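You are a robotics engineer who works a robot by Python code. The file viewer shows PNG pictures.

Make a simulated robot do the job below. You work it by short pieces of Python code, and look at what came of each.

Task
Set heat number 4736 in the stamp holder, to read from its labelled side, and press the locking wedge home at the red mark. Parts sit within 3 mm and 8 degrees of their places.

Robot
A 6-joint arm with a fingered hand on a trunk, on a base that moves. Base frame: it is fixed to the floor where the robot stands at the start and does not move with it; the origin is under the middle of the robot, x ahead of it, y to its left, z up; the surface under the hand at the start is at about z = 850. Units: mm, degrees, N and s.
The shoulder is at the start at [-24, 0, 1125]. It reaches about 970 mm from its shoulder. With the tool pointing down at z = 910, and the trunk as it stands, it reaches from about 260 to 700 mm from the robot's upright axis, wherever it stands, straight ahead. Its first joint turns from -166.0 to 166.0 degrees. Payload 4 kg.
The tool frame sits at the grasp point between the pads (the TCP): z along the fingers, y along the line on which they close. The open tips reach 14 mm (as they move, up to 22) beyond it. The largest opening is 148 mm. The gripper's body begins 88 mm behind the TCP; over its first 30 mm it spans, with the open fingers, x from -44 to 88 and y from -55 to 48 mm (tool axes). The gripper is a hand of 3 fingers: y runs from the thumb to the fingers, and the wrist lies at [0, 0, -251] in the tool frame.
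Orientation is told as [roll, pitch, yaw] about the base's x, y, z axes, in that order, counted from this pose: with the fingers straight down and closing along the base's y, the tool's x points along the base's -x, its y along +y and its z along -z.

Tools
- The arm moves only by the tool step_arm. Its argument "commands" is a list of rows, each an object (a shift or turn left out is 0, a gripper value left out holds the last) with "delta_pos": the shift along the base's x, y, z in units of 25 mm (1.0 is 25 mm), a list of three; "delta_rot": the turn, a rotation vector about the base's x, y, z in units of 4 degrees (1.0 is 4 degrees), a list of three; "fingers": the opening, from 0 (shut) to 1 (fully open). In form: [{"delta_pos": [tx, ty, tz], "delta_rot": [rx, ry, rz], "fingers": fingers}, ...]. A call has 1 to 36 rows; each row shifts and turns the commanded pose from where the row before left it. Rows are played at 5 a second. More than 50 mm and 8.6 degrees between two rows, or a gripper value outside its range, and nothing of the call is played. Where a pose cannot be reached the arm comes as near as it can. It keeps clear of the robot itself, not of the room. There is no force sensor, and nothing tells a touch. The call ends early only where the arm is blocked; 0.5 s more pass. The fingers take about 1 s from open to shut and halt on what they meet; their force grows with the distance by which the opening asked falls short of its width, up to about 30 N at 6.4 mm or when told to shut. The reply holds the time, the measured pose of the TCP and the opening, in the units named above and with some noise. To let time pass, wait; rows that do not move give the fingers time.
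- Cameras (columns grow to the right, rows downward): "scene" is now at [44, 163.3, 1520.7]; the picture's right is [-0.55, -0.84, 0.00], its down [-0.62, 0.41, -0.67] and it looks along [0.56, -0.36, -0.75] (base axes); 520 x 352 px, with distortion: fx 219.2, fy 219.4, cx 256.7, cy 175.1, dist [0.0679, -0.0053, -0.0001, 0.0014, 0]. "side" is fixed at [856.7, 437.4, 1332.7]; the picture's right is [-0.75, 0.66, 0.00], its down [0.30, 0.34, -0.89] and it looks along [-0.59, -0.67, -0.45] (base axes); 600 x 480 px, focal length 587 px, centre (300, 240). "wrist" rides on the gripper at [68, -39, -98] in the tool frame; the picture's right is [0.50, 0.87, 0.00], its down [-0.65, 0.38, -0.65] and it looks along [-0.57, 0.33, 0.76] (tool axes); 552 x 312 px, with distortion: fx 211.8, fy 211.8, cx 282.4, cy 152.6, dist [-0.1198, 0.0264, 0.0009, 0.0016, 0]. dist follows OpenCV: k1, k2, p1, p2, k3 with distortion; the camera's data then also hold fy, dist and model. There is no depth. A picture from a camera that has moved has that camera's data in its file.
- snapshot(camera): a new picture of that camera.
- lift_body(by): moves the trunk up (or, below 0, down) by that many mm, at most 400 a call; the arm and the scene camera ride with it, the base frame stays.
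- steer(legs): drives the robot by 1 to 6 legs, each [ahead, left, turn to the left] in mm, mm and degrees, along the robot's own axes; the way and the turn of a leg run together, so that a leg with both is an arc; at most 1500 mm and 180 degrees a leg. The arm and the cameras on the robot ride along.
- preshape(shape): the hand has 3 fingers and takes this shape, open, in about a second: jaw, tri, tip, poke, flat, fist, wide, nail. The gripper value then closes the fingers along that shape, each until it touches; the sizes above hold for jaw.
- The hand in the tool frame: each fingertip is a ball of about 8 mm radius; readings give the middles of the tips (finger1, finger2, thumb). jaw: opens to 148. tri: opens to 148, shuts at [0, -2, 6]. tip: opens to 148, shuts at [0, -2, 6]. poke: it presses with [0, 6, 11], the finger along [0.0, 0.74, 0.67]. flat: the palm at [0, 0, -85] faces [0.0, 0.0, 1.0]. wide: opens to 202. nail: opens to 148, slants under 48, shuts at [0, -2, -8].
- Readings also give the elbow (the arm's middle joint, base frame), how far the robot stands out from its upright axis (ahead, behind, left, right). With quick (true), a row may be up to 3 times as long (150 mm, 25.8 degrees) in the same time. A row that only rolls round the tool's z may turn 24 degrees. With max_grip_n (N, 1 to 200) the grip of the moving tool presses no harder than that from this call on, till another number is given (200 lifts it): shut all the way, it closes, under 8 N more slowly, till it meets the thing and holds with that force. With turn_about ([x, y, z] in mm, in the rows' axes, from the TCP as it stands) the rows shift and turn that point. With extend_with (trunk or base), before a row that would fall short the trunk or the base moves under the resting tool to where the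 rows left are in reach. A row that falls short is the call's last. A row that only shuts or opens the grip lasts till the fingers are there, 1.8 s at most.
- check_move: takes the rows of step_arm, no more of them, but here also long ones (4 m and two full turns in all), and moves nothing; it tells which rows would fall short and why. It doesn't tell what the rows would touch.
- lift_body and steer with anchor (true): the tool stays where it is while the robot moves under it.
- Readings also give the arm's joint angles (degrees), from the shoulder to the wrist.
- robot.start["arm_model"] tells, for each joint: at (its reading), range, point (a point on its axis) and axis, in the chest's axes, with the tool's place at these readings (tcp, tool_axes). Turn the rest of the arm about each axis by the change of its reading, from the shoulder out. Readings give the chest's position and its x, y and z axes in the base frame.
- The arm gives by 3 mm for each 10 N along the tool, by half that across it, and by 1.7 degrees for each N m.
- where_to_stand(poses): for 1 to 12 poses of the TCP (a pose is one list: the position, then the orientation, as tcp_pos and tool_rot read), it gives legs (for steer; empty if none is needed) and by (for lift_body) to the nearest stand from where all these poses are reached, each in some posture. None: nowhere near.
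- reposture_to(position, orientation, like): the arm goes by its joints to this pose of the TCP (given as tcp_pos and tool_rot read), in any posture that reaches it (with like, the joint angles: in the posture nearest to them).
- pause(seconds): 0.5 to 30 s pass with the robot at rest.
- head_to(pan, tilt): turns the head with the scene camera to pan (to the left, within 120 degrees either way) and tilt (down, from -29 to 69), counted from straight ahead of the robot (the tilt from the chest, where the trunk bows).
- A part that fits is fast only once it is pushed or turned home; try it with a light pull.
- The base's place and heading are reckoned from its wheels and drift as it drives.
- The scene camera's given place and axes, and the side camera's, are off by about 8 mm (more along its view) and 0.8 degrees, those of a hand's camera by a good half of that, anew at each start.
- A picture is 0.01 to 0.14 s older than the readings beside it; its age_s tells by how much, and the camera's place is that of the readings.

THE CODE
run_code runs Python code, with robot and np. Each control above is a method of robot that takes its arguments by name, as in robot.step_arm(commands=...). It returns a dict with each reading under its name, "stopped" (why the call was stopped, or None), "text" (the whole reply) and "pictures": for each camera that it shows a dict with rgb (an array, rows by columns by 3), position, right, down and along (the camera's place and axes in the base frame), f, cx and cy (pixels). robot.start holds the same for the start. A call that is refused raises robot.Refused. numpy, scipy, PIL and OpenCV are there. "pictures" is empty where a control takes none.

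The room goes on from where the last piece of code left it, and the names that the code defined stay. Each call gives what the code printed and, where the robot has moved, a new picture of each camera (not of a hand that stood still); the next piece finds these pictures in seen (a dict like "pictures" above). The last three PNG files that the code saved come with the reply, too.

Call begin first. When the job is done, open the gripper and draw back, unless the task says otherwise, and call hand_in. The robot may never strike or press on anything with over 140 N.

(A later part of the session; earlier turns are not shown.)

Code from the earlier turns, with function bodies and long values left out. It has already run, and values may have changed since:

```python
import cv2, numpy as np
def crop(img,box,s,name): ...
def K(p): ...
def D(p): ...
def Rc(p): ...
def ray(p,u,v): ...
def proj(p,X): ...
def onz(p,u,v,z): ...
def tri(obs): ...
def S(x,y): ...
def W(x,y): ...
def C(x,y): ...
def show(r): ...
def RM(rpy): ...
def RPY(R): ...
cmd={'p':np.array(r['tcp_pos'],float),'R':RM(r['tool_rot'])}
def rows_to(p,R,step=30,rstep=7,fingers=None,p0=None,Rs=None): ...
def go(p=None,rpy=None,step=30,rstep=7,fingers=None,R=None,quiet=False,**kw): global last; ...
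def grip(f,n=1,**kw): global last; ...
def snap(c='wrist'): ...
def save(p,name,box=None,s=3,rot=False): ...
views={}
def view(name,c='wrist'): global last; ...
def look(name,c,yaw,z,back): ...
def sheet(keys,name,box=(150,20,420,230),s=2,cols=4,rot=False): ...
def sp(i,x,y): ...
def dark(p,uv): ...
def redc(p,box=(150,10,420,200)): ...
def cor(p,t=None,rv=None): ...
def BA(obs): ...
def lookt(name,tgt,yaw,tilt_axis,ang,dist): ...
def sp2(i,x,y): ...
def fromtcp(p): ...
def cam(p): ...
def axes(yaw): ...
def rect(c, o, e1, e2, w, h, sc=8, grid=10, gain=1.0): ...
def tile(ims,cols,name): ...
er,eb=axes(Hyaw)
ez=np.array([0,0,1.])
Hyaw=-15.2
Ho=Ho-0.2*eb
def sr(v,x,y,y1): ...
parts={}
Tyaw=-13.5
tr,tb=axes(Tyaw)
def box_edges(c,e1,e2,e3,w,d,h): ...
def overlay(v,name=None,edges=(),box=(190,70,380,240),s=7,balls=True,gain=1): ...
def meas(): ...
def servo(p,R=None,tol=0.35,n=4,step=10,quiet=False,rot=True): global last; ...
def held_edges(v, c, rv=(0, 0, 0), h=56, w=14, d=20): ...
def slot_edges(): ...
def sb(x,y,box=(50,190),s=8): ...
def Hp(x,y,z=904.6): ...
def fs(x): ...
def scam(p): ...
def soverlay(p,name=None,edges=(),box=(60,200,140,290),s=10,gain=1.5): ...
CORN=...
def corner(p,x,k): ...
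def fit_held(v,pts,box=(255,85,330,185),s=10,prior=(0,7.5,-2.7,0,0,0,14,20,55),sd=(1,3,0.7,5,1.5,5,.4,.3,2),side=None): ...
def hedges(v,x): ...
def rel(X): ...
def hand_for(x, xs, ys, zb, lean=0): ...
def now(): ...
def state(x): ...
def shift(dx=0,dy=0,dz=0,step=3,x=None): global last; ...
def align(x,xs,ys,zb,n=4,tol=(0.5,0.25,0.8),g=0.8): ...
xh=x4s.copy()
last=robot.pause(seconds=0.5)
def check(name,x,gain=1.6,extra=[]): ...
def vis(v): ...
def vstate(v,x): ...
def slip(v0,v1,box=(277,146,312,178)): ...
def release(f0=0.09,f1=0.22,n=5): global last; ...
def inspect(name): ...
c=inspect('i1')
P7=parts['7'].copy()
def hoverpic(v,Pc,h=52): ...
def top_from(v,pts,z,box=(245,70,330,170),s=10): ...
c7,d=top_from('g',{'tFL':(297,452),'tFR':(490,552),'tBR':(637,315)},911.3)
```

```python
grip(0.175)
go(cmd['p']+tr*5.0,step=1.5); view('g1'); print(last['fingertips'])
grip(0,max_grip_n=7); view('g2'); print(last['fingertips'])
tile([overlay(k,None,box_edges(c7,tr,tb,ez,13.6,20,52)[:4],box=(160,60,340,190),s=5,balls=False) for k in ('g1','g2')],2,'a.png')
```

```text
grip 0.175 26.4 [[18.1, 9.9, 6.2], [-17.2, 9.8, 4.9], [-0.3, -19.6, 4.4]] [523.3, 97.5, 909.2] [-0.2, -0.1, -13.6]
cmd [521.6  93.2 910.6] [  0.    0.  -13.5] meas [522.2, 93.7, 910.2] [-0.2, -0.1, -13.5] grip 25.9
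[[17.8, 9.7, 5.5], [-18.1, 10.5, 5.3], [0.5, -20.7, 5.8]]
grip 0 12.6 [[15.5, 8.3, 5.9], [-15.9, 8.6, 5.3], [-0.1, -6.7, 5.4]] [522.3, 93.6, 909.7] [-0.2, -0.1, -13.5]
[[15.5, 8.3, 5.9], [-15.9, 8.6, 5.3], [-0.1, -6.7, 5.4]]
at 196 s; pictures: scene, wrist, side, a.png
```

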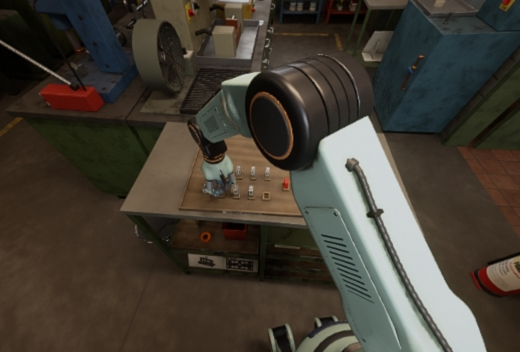

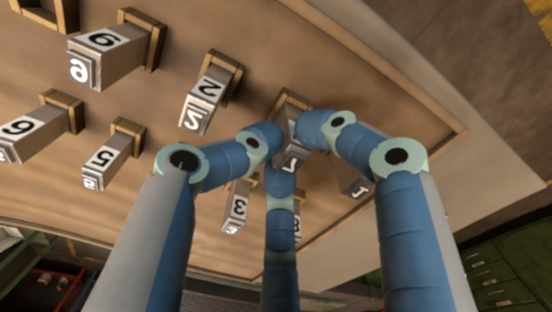

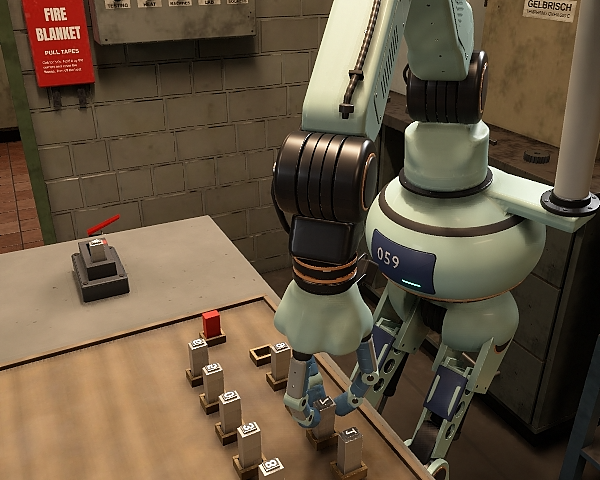

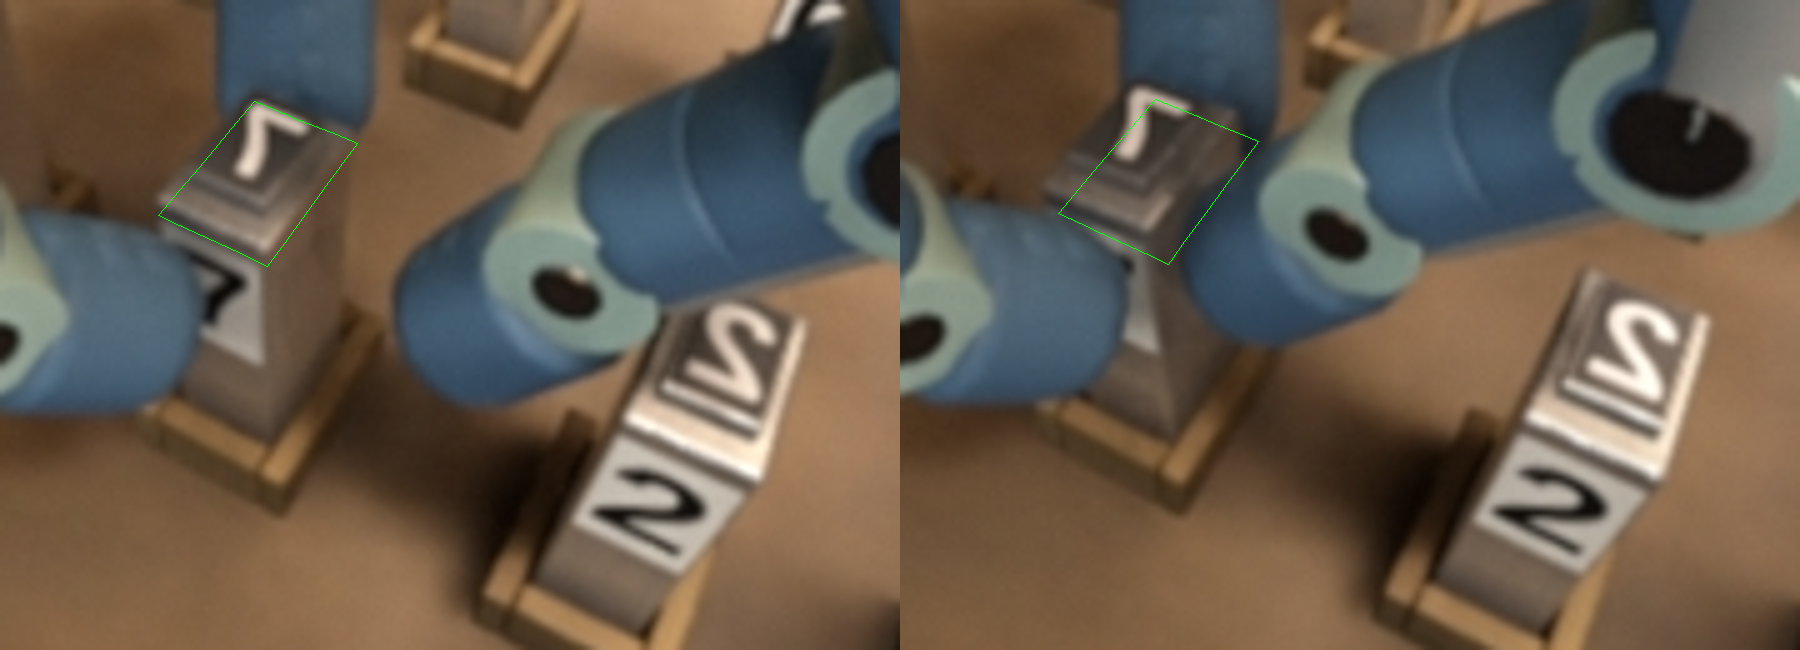

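```python
go(cmd['p']+ez*20,step=4); go(cmd['p']+ez*65,step=12)
view('g3'); print(slip('g2','g3'))
go([520,-290,1000],[0,0,Hyaw],step=25)
view('k1'); views['k1s']=snap('side')
go(Ho+er*(5)+ez*92,step=15); go(Ho+er*(10)+ez*68,step=8)
view('k2'); views['k2s']=snap('side'); print(slip('g2','k2'))
def measpic():
    a=overlay('k1',None,(),box=(255,85,330,185),s=10,balls=False,gain=1.3)
    b_=overlay('k2',None,(),box=(255,85,330,185),s=10,balls=False,gain=1.6)
    tile([a,b_],2,'a.png')
    soverlay(views['k2s'],'b.png',(),box=(60,190,140,280))
measpic()
```

```text
cmd [521.6  93.2 930.6] [  0.    0.  -13.5] meas [521.1, 92.8, 928.8] [-0.2, -0.1, -13.6] grip 12.7
cmd [521.6  93.2 995.6] [  0.    0.  -13.5] meas [520.4, 91.2, 994.4] [-0.2, -0.1, -13.6] grip 12.3
([-0.1899999976158142, -0.03999999910593033], 0.85)
cmd [ 520. -290. 1000.] [  0.    0.  -15.2] meas [519.8, -292.4, 998.1] [0.1, 0.0, -14.9] grip 13.1
cmd [ 553.  -399.3  996.6] [  0.    0.  -15.2] meas [553.1, -400.3, 994.2] [0.0, 0.0, -15.0] grip 13.1
cmd [ 551.7 -404.1  972.6] [  0.    0.  -15.2] meas [549.9, -404.2, 970.5] [0.0, 0.0, -14.9] grip 13.1
([0.0, 0.27000001072883606], 0.94)
at 207 s; pictures: scene, wrist, side, a.png, b.png
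```

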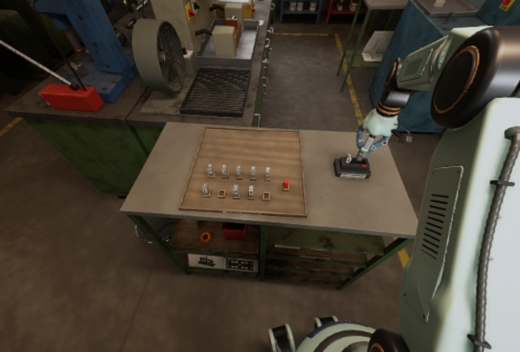

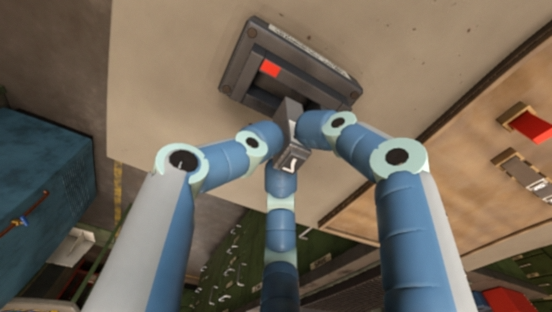

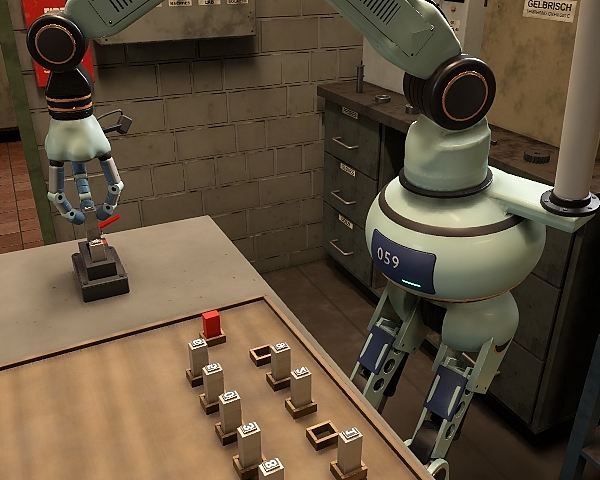

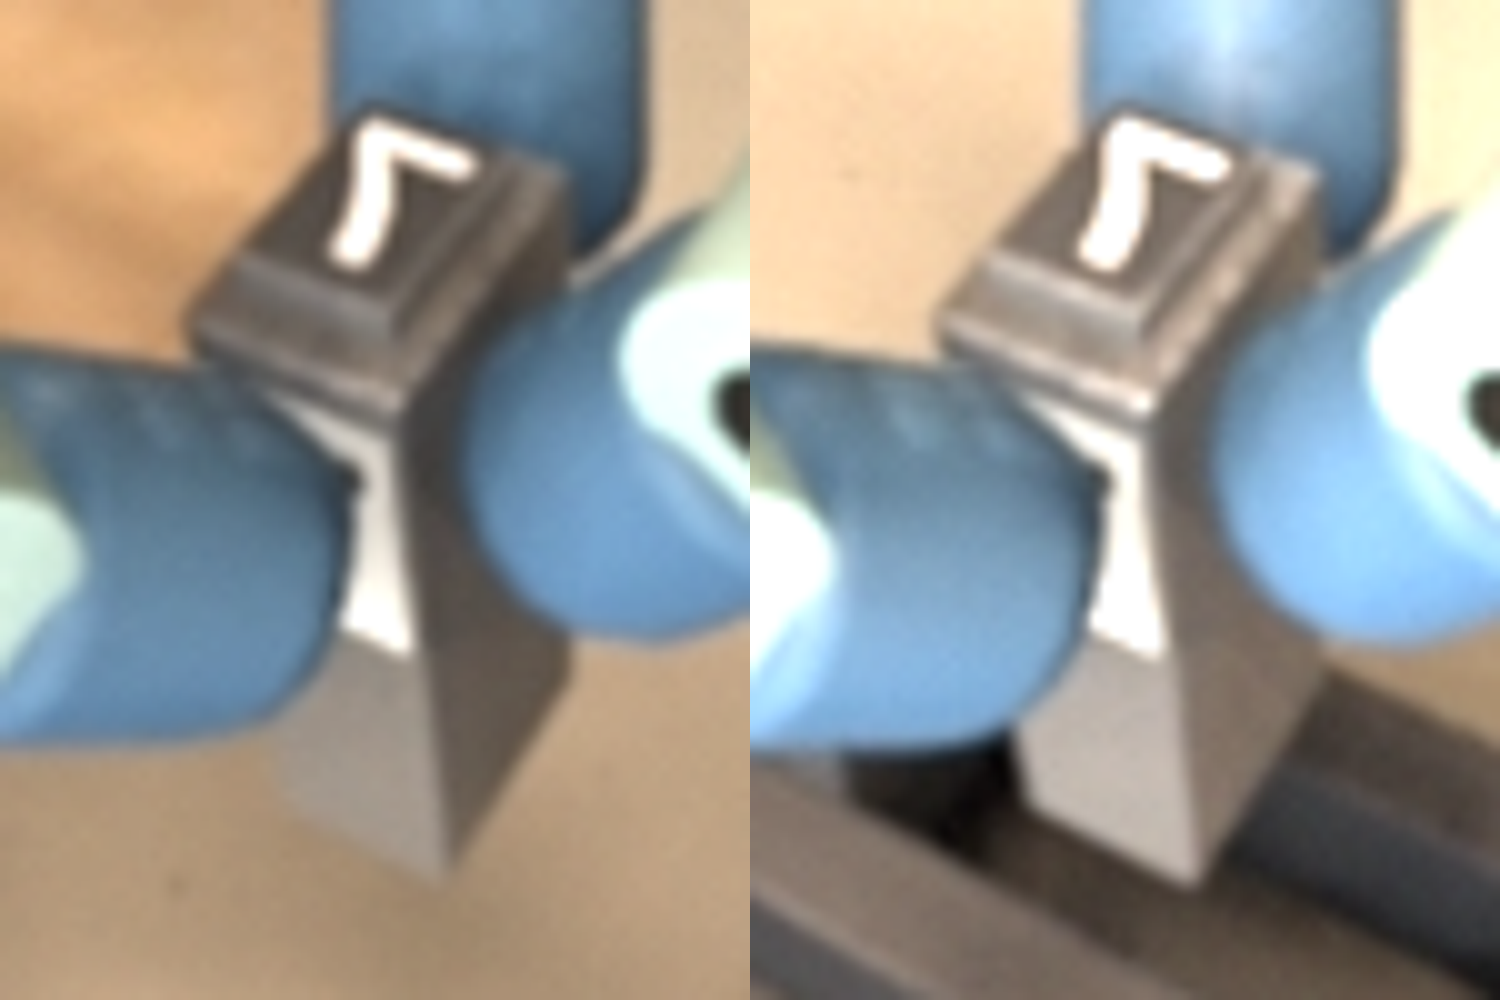

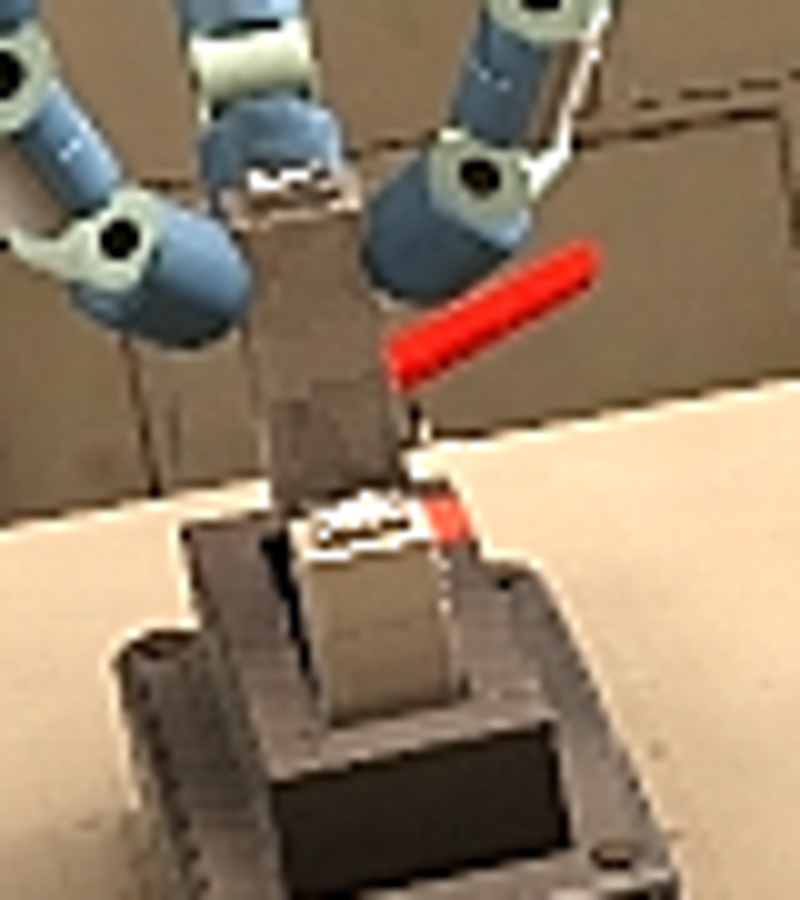

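```python
PR=dict(prior=(-0.4,7.7,-3,0,0,0,13.6,20,52.5),sd=(0.6,3,0.7,5,1.5,5,.2,.2,0.5))
x7=fit_held('k2',{'tFL':(185,325),'tFR':(400,418),'tBR':(573,172),'bFL':(280,802),'bFR':(445,892),'bBR':(575,675)},**PR)
print('4 was',xh)
def valign(x,xs,ys,n=4,tol=(0.8,0.3)):
    for i in range(n):
        view('k'); f=vstate('k',x); e=np.array([xs,ys])-f[:2]
        if (np.abs(e)<tol).all(): break
        e=np.where(np.abs(e)<np.array(tol)*.6,0,e)*0.8
        if i<n-1: shift(e[0],e[1],0,step=2)
    return f
p_,R_=hand_for(x7,-9,0.3,12); go(p_,R=R_,step=5); 
shift(dz=-8,step=2)
valign(x7,-9,0.9)
check('k3',x7)
```

```text
pose [-0.22, 7.37, -2.92, 2.1, 0.07, -0.96, 13.61, 20.01, 52.56] res px [0.3, -0.0, 0.0, 0.2, -0.4, -0.3, -0.2, -0.5, 0.1, 0.5, 0.1, 0.1]
4 was [-0.5  8.2 -3.6  1.7  0.1 -0.1 13.5 20.  52.5]
cmd [ 554.7 -392.8  966. ] [  2.1  -0.1 -16.2] meas [554.9, -394.5, 964.2] [1.9, -0.3, -16.2] grip 13.1
k vis corr [-1.35, 0.73] foot [-7.8, 1.66, 2.4] cmd [-1.75, -0.03, 53.37] tcp vis [-0.72, 1.12, 51.8]
k vis corr [-0.34, 1.26] foot [-8.64, 0.24, 3.1] cmd [-2.71, -0.64, 53.37] tcp vis [-1.57, -0.31, 52.5]
k vis corr [-0.28, 1.29] foot [-8.58, 0.26, 3.1] cmd [-2.71, -0.11, 53.37] tcp vis [-1.51, -0.28, 52.5]
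k vis corr [-0.29, 1.27] foot [-8.59, 0.25, 3.1] cmd [-2.71, 0.4, 53.37] tcp vis [-1.52, -0.29, 52.5]
at 215 s; pictures: scene, wrist, side, a.png, b.png
```

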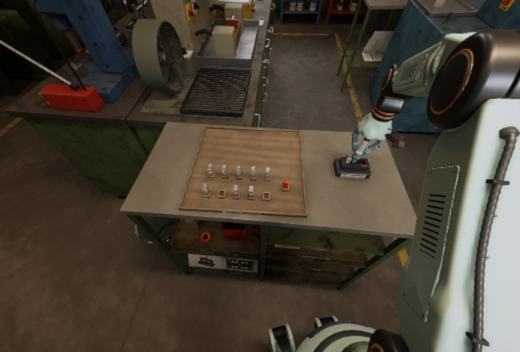

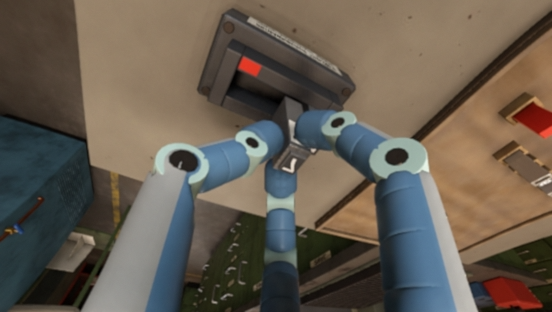

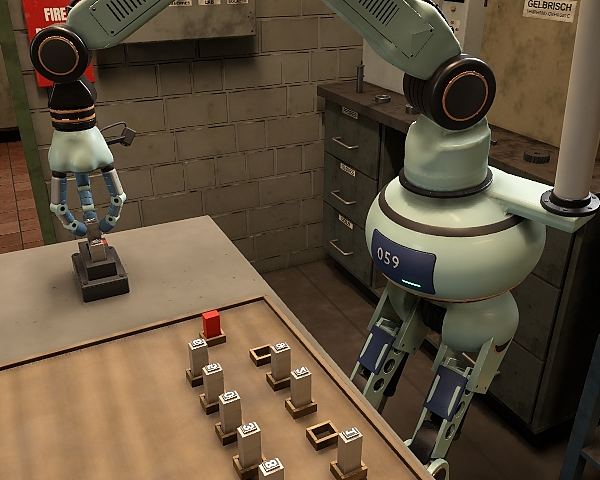

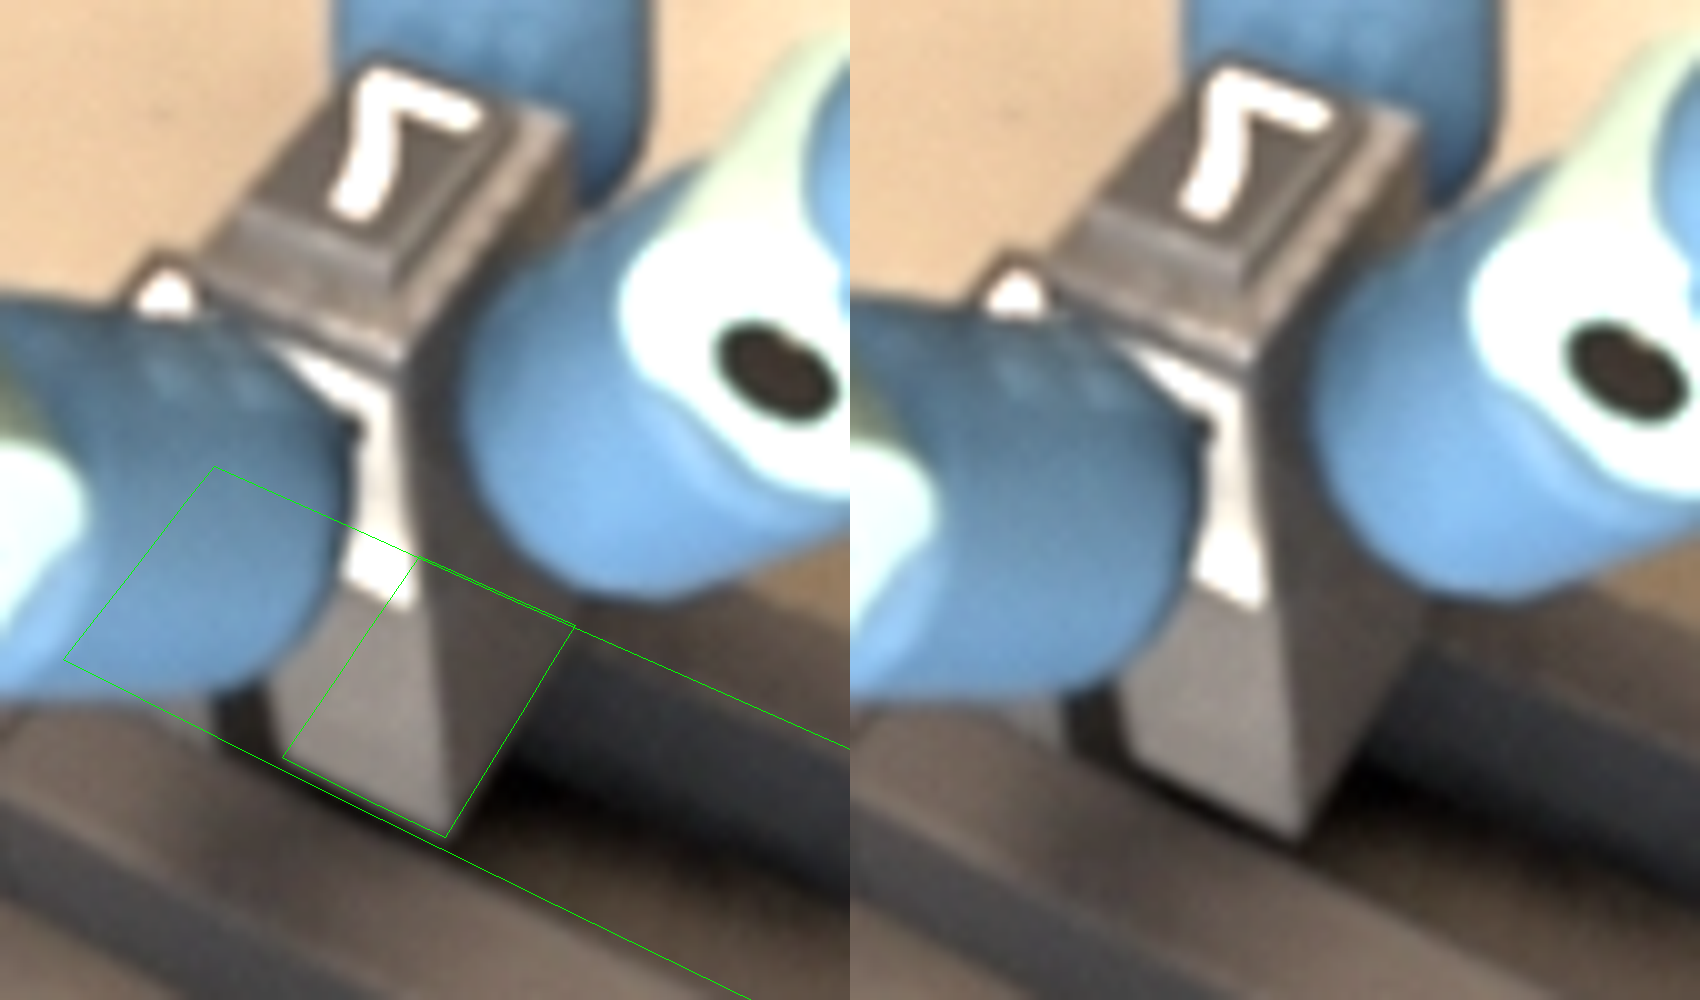

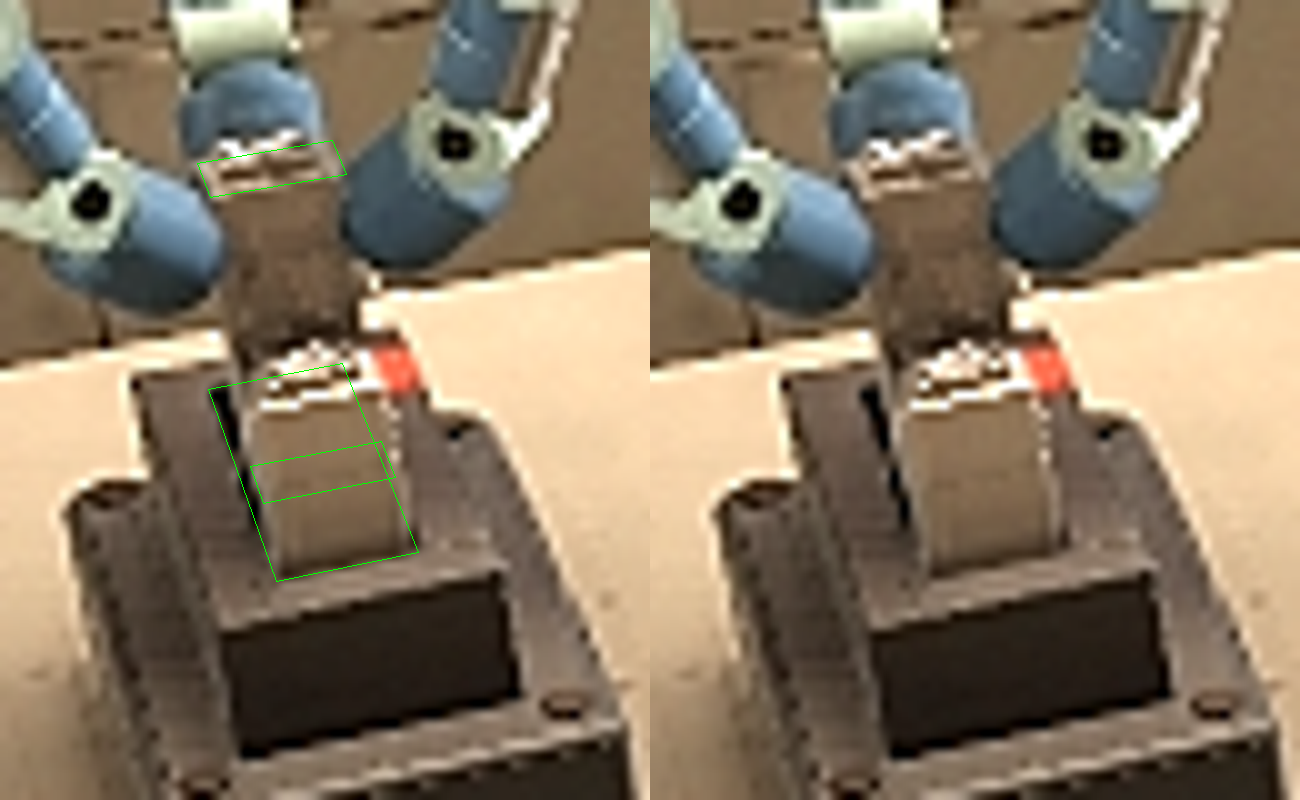

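```python
def descend(x,steps,ref='k3',lim=0.35):
    for dz in steps:
        shift(dz=-dz,step=1.5); view('k5'); vstate('k5',x); s_=slip(ref,'k5'); print('   slip',s_)
        if s_=='lost' or np.abs(s_[0]).max()>lim: print('contact'); return False
    return True
descend(x7,[3,3,3,7,7])
check('k6',x7)
```

```text
k5 vis corr [0.42, 2.36] foot [-8.65, 1.13, -0.6] cmd [-2.71, 0.4, 50.37] tcp vis [-1.57, 0.59, 48.8]
   slip ([0.0, 0.009999999776482582], 1.0)
k5 vis corr [-0.05, -0.05] foot [-8.47, 0.87, -1.7] cmd [-2.71, 0.4, 47.37] tcp vis [-1.39, 0.33, 47.7]
   slip ([0.0, -0.0], 1.0)
k5 vis corr [0.01, -0.91] foot [-8.45, 0.92, -4.8] cmd [-2.71, 0.4, 44.37] tcp vis [-1.37, 0.38, 44.6]
   slip ([-0.029999999329447746, 0.05000000074505806], 1.0)
k5 vis corr [-0.4, 0.41] foot [-8.55, 1.5, -13.4] cmd [-2.71, 0.4, 37.37] tcp vis [-1.48, 0.96, 36.0]
   slip ([-0.09000000357627869, 0.07999999821186066], 0.97)
k5 vis corr [-1.49, 2.2] foot [-9.0, 1.29, -20.7] cmd [-2.71, 0.4, 30.37] tcp vis [-1.92, 0.75, 28.7]
   slip ([-0.2199999988079071, 0.009999999776482582], 0.86)
at 226 s; pictures: scene, wrist, side, a.png, b.png
```

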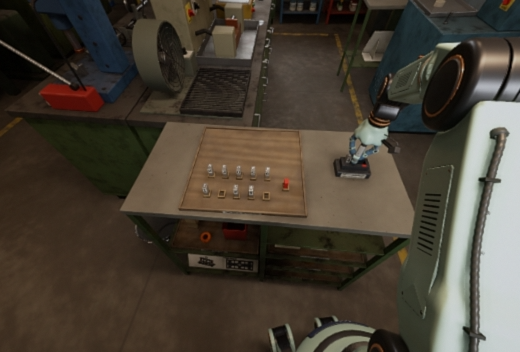

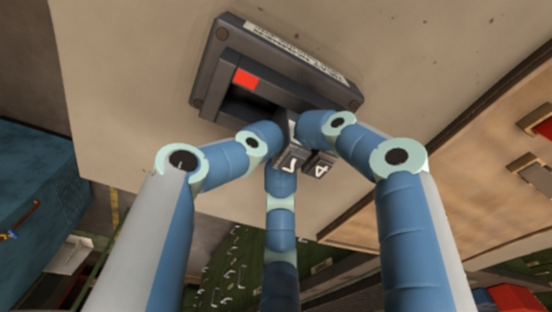

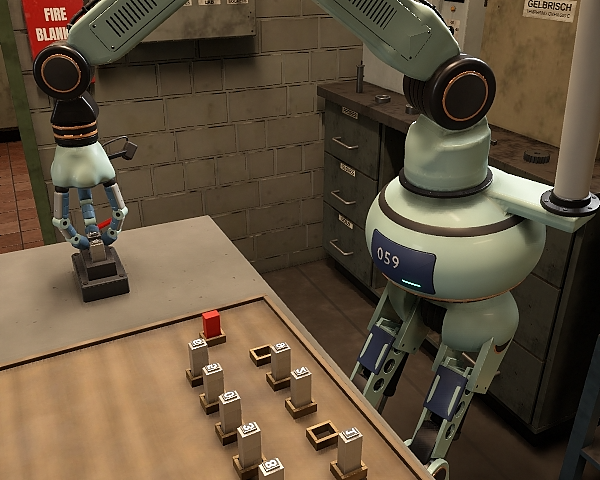

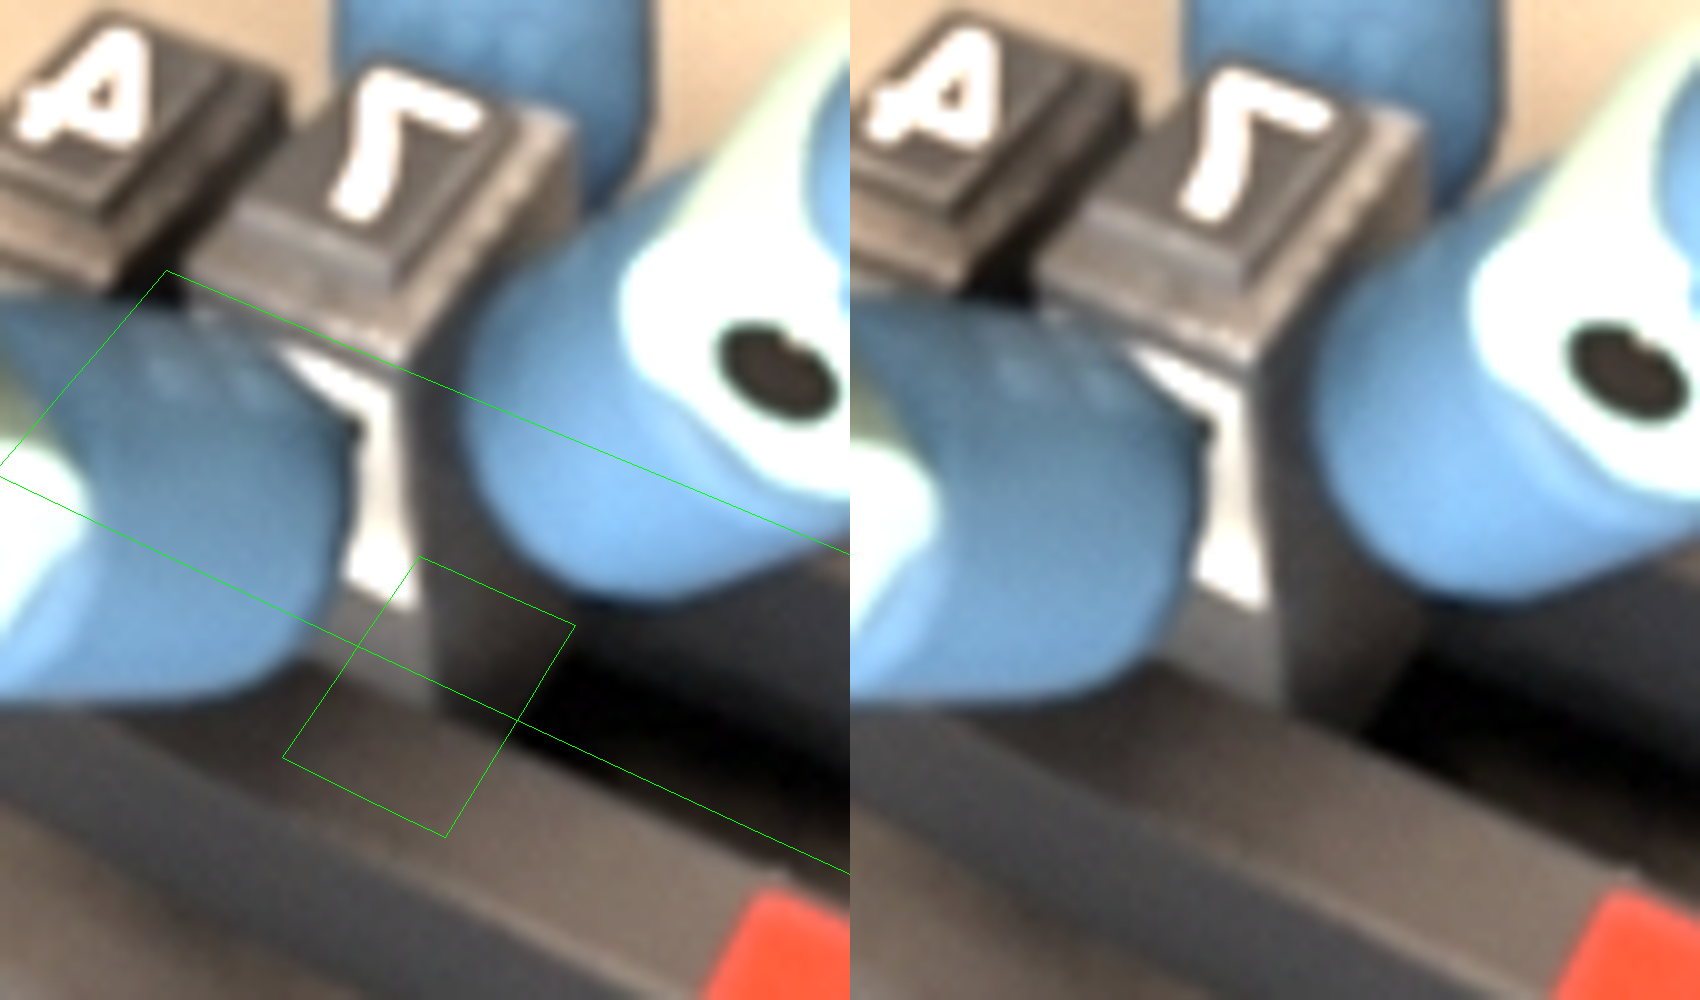

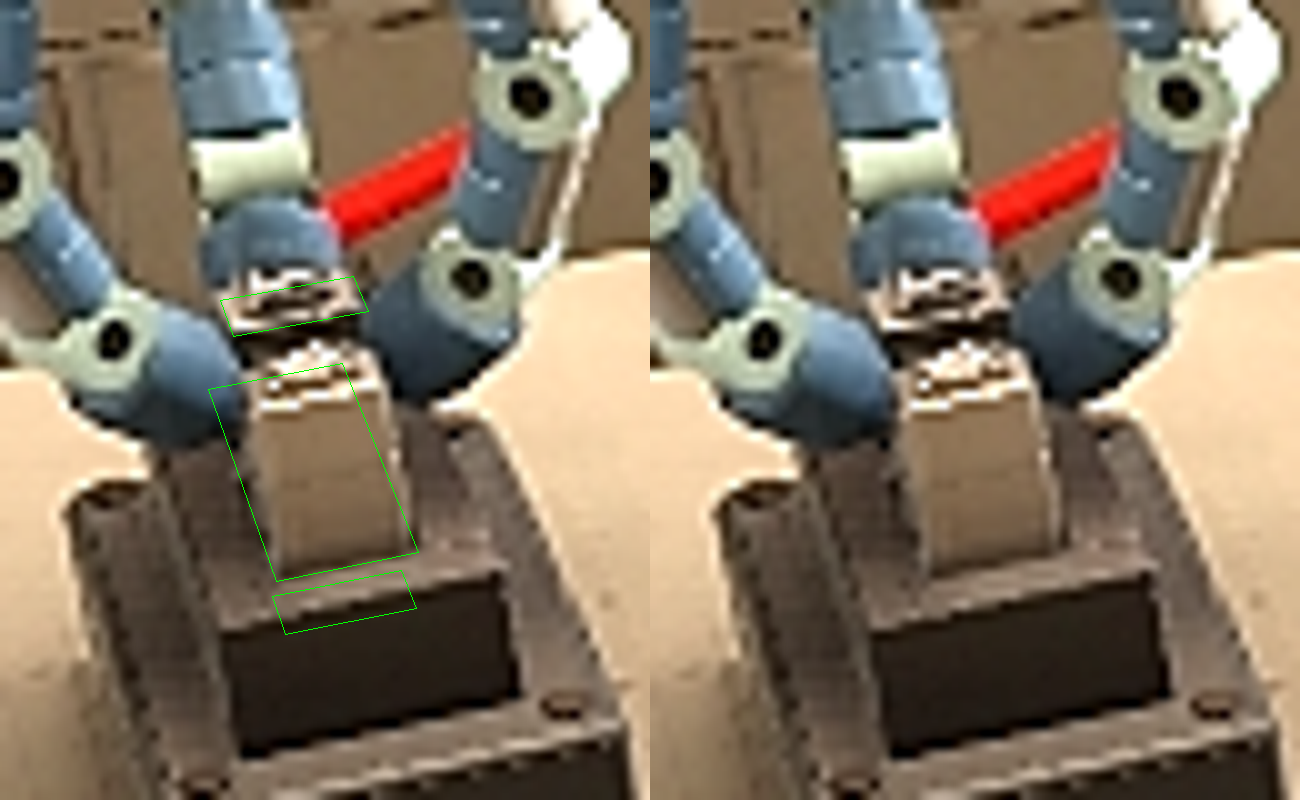

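```python
def slip(v0,v1,box=(283,157,299,172)):
    a=views[v0]['rgb'].astype(np.float32).mean(2); b_=views[v1]['rgb'].astype(np.float32).mean(2)
    T=np.ascontiguousarray(a[box[1]:box[3],box[0]:box[2]]); W_=np.float32([[1,0,box[0]],[0,1,box[1]]])
    try:
        cc,W2=cv2.findTransformECC(T,b_,W_.copy(),cv2.MOTION_TRANSLATION,(3,100,1e-5),None,1)
        return np.round((W2[:,2]-W_[:,2]).astype(float),2).tolist(),round(cc,2)
    except Exception as e: return 'lost'
def slide(x,xt,steps,ref='k6',lim=0.15):
    for dx in steps:
        shift(dx=-dx,step=1); view('k5'); f=vstate('k5',x); s_=slip(ref,'k5'); print('   slip',s_)
        if s_=='lost' or np.abs(s_[0]).max()>lim: print('contact'); return
        if f[0]<xt: return
shift(dz=-2,step=1)
slide(x7,-15.6,[3,1.5,0.8,0.7,0.6,0.6])
check('k7',x7)
```

```text
k5 vis corr [-0.71, -0.76] foot [-11.79, 1.19, -22.0] cmd [-5.71, 0.4, 28.37] tcp vis [-4.71, 0.65, 27.4]
   slip ([-0.06, 0.01], 0.99)
k5 vis corr [0.11, 0.83] foot [-13.94, 1.14, -21.8] cmd [-7.21, 0.4, 28.37] tcp vis [-6.87, 0.6, 27.6]
   slip ([-0.06, 0.02], 0.99)
k5 vis corr [0.13, 0.83] foot [-13.92, 1.15, -21.8] cmd [-8.01, 0.4, 28.37] tcp vis [-6.85, 0.6, 27.6]
   slip ([-0.05, -0.0], 0.99)
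k5 vis corr [-0.43, 1.25] foot [-14.99, 1.53, -23.1] cmd [-8.71, 0.4, 28.37] tcp vis [-7.92, 0.99, 26.3]
   slip ([-0.01, -0.06], 0.99)
k5 vis corr [-0.38, 2.03] foot [-15.76, 1.88, -23.2] cmd [-9.31, 0.4, 28.37] tcp vis [-8.69, 1.34, 26.2]
   slip ([0.06, -0.01], 0.99)
at 235 s; pictures: scene, wrist, side, a.png, b.png
```

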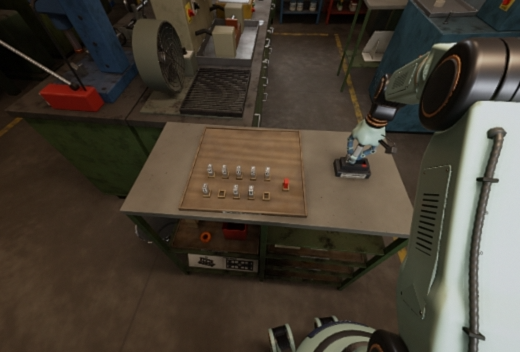

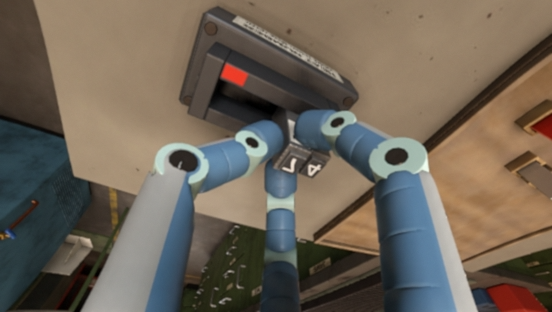

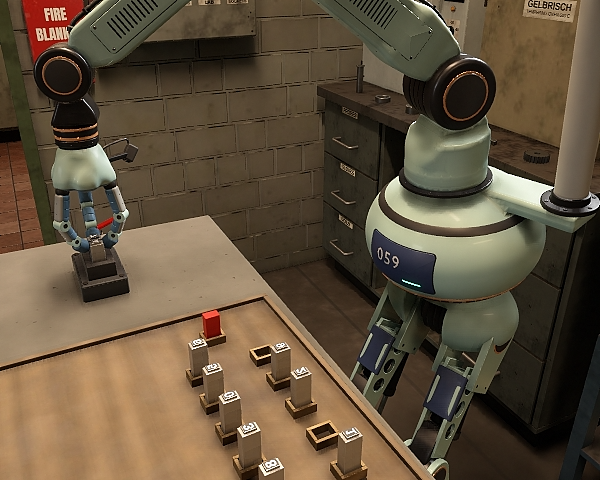

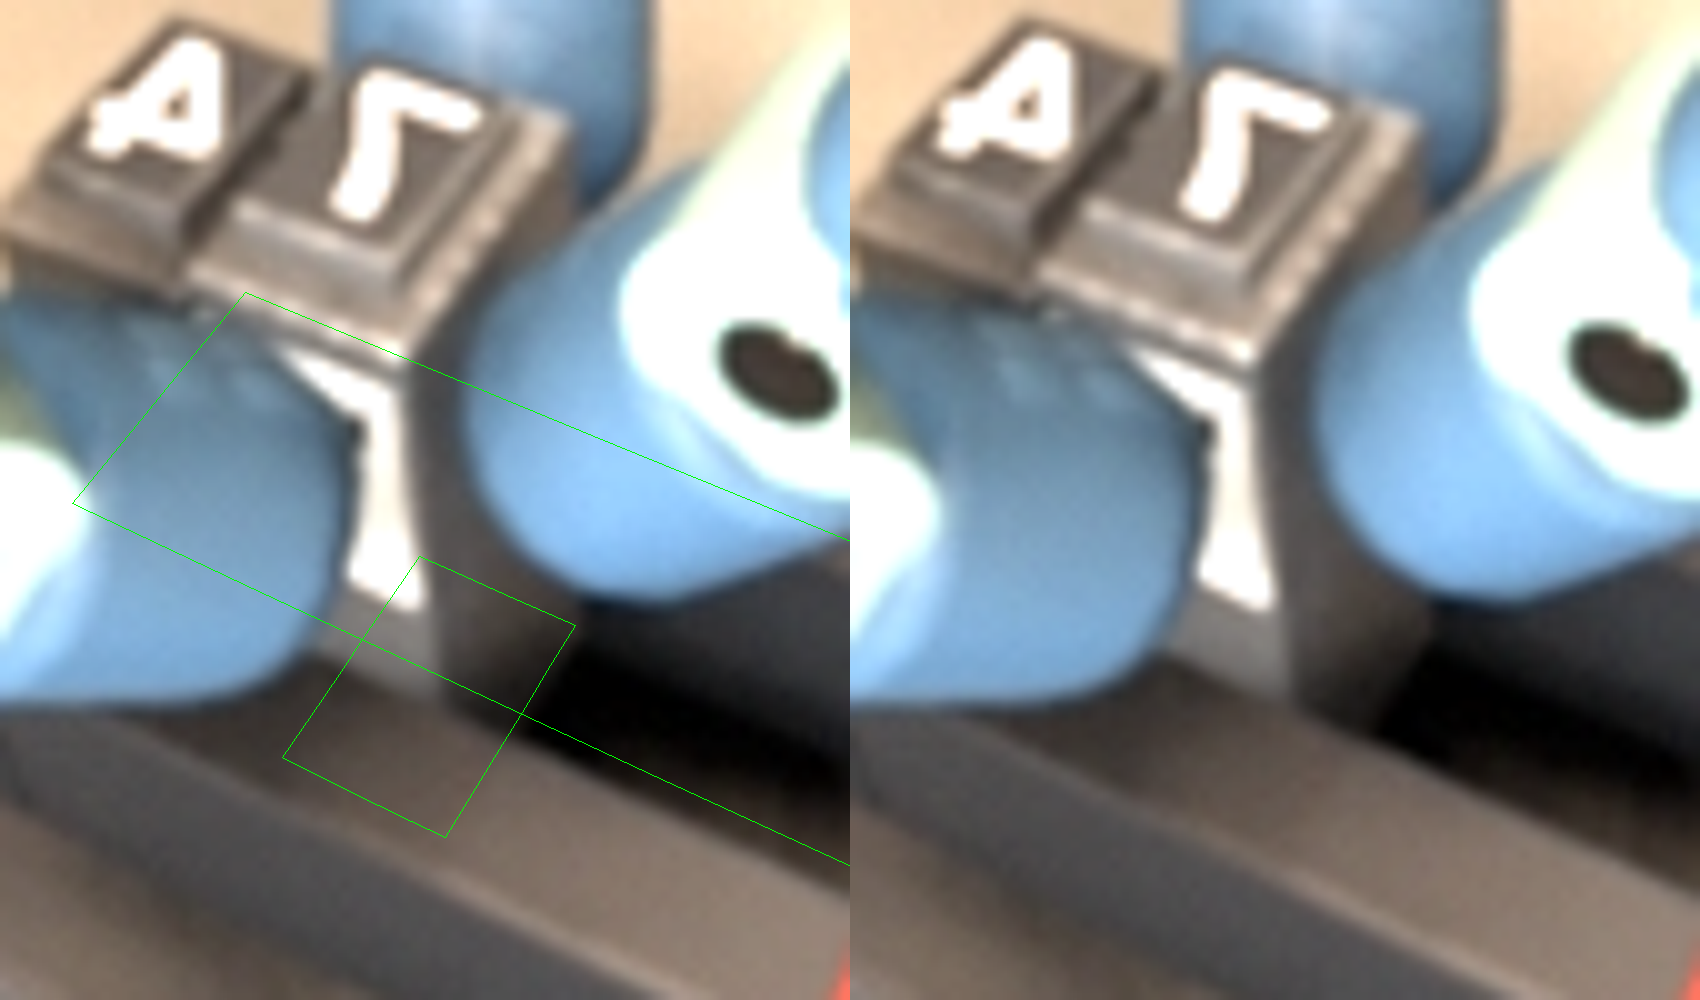

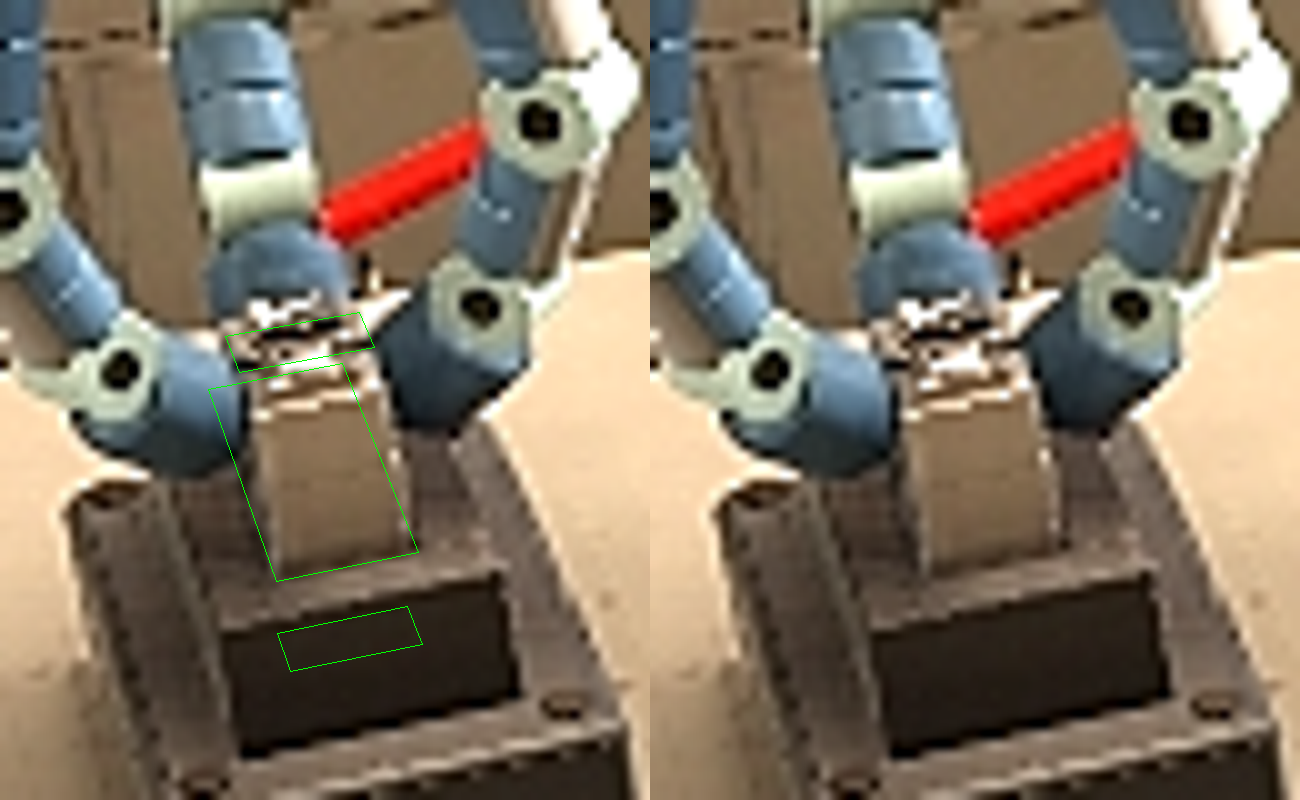

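```python
descend(x7,[1.5,1.2],ref='k7',lim=0.25)
release()
go(cmd['p']+ez*35,step=5)
grip(0.6)
c=inspect('i2')
tile([rect(c,Hp(0,-9.5,915),er,ez,100,50,sc=12,gain=1.1),rect(c,Hp(0,0,933),er,eb,100,50,sc=12,gain=1.1)],1,'a.png')
```

```text
k5 vis corr [-0.48, -0.12] foot [-15.67, 1.33, -23.5] cmd [-9.31, 0.4, 26.87] tcp vis [-8.6, 0.79, 25.9]
   slip ([-0.25, 0.01], 1.0)
k5 vis corr [-0.6, 1.49] foot [-15.59, 1.44, -24.9] cmd [-9.31, 0.4, 25.67] tcp vis [-8.51, 0.9, 24.5]
   slip ([-0.4, 0.12], 0.99)
contact
released 32.7 [[21.2, 12.0, 5.7], [-20.8, 12.5, 5.8], [-0.1, -24.4, 6.4]]
cmd [ 557.1 -385.6  965.3] [  2.1  -0.1 -16.2] meas [556.9, -387.2, 964.0] [1.9, -0.3, -16.2] grip 32.7
grip 0.6 89.1 [[45.2, 25.8, 6.2], [-44.6, 25.5, 5.8], [0.0, -53.3, 6.0]] [556.9, -387.2, 963.9] [1.9, -0.3, -16.2]
cmd [ 539.8 -390.6  966.6] [  0.    0.  -45.2] meas [539.4, -392.1, 964.8] [0.1, -0.2, -45.3] grip 89.1
vis [0.2 0.4 0. ]
at 245 s; pictures: scene, wrist, side, a.png
```

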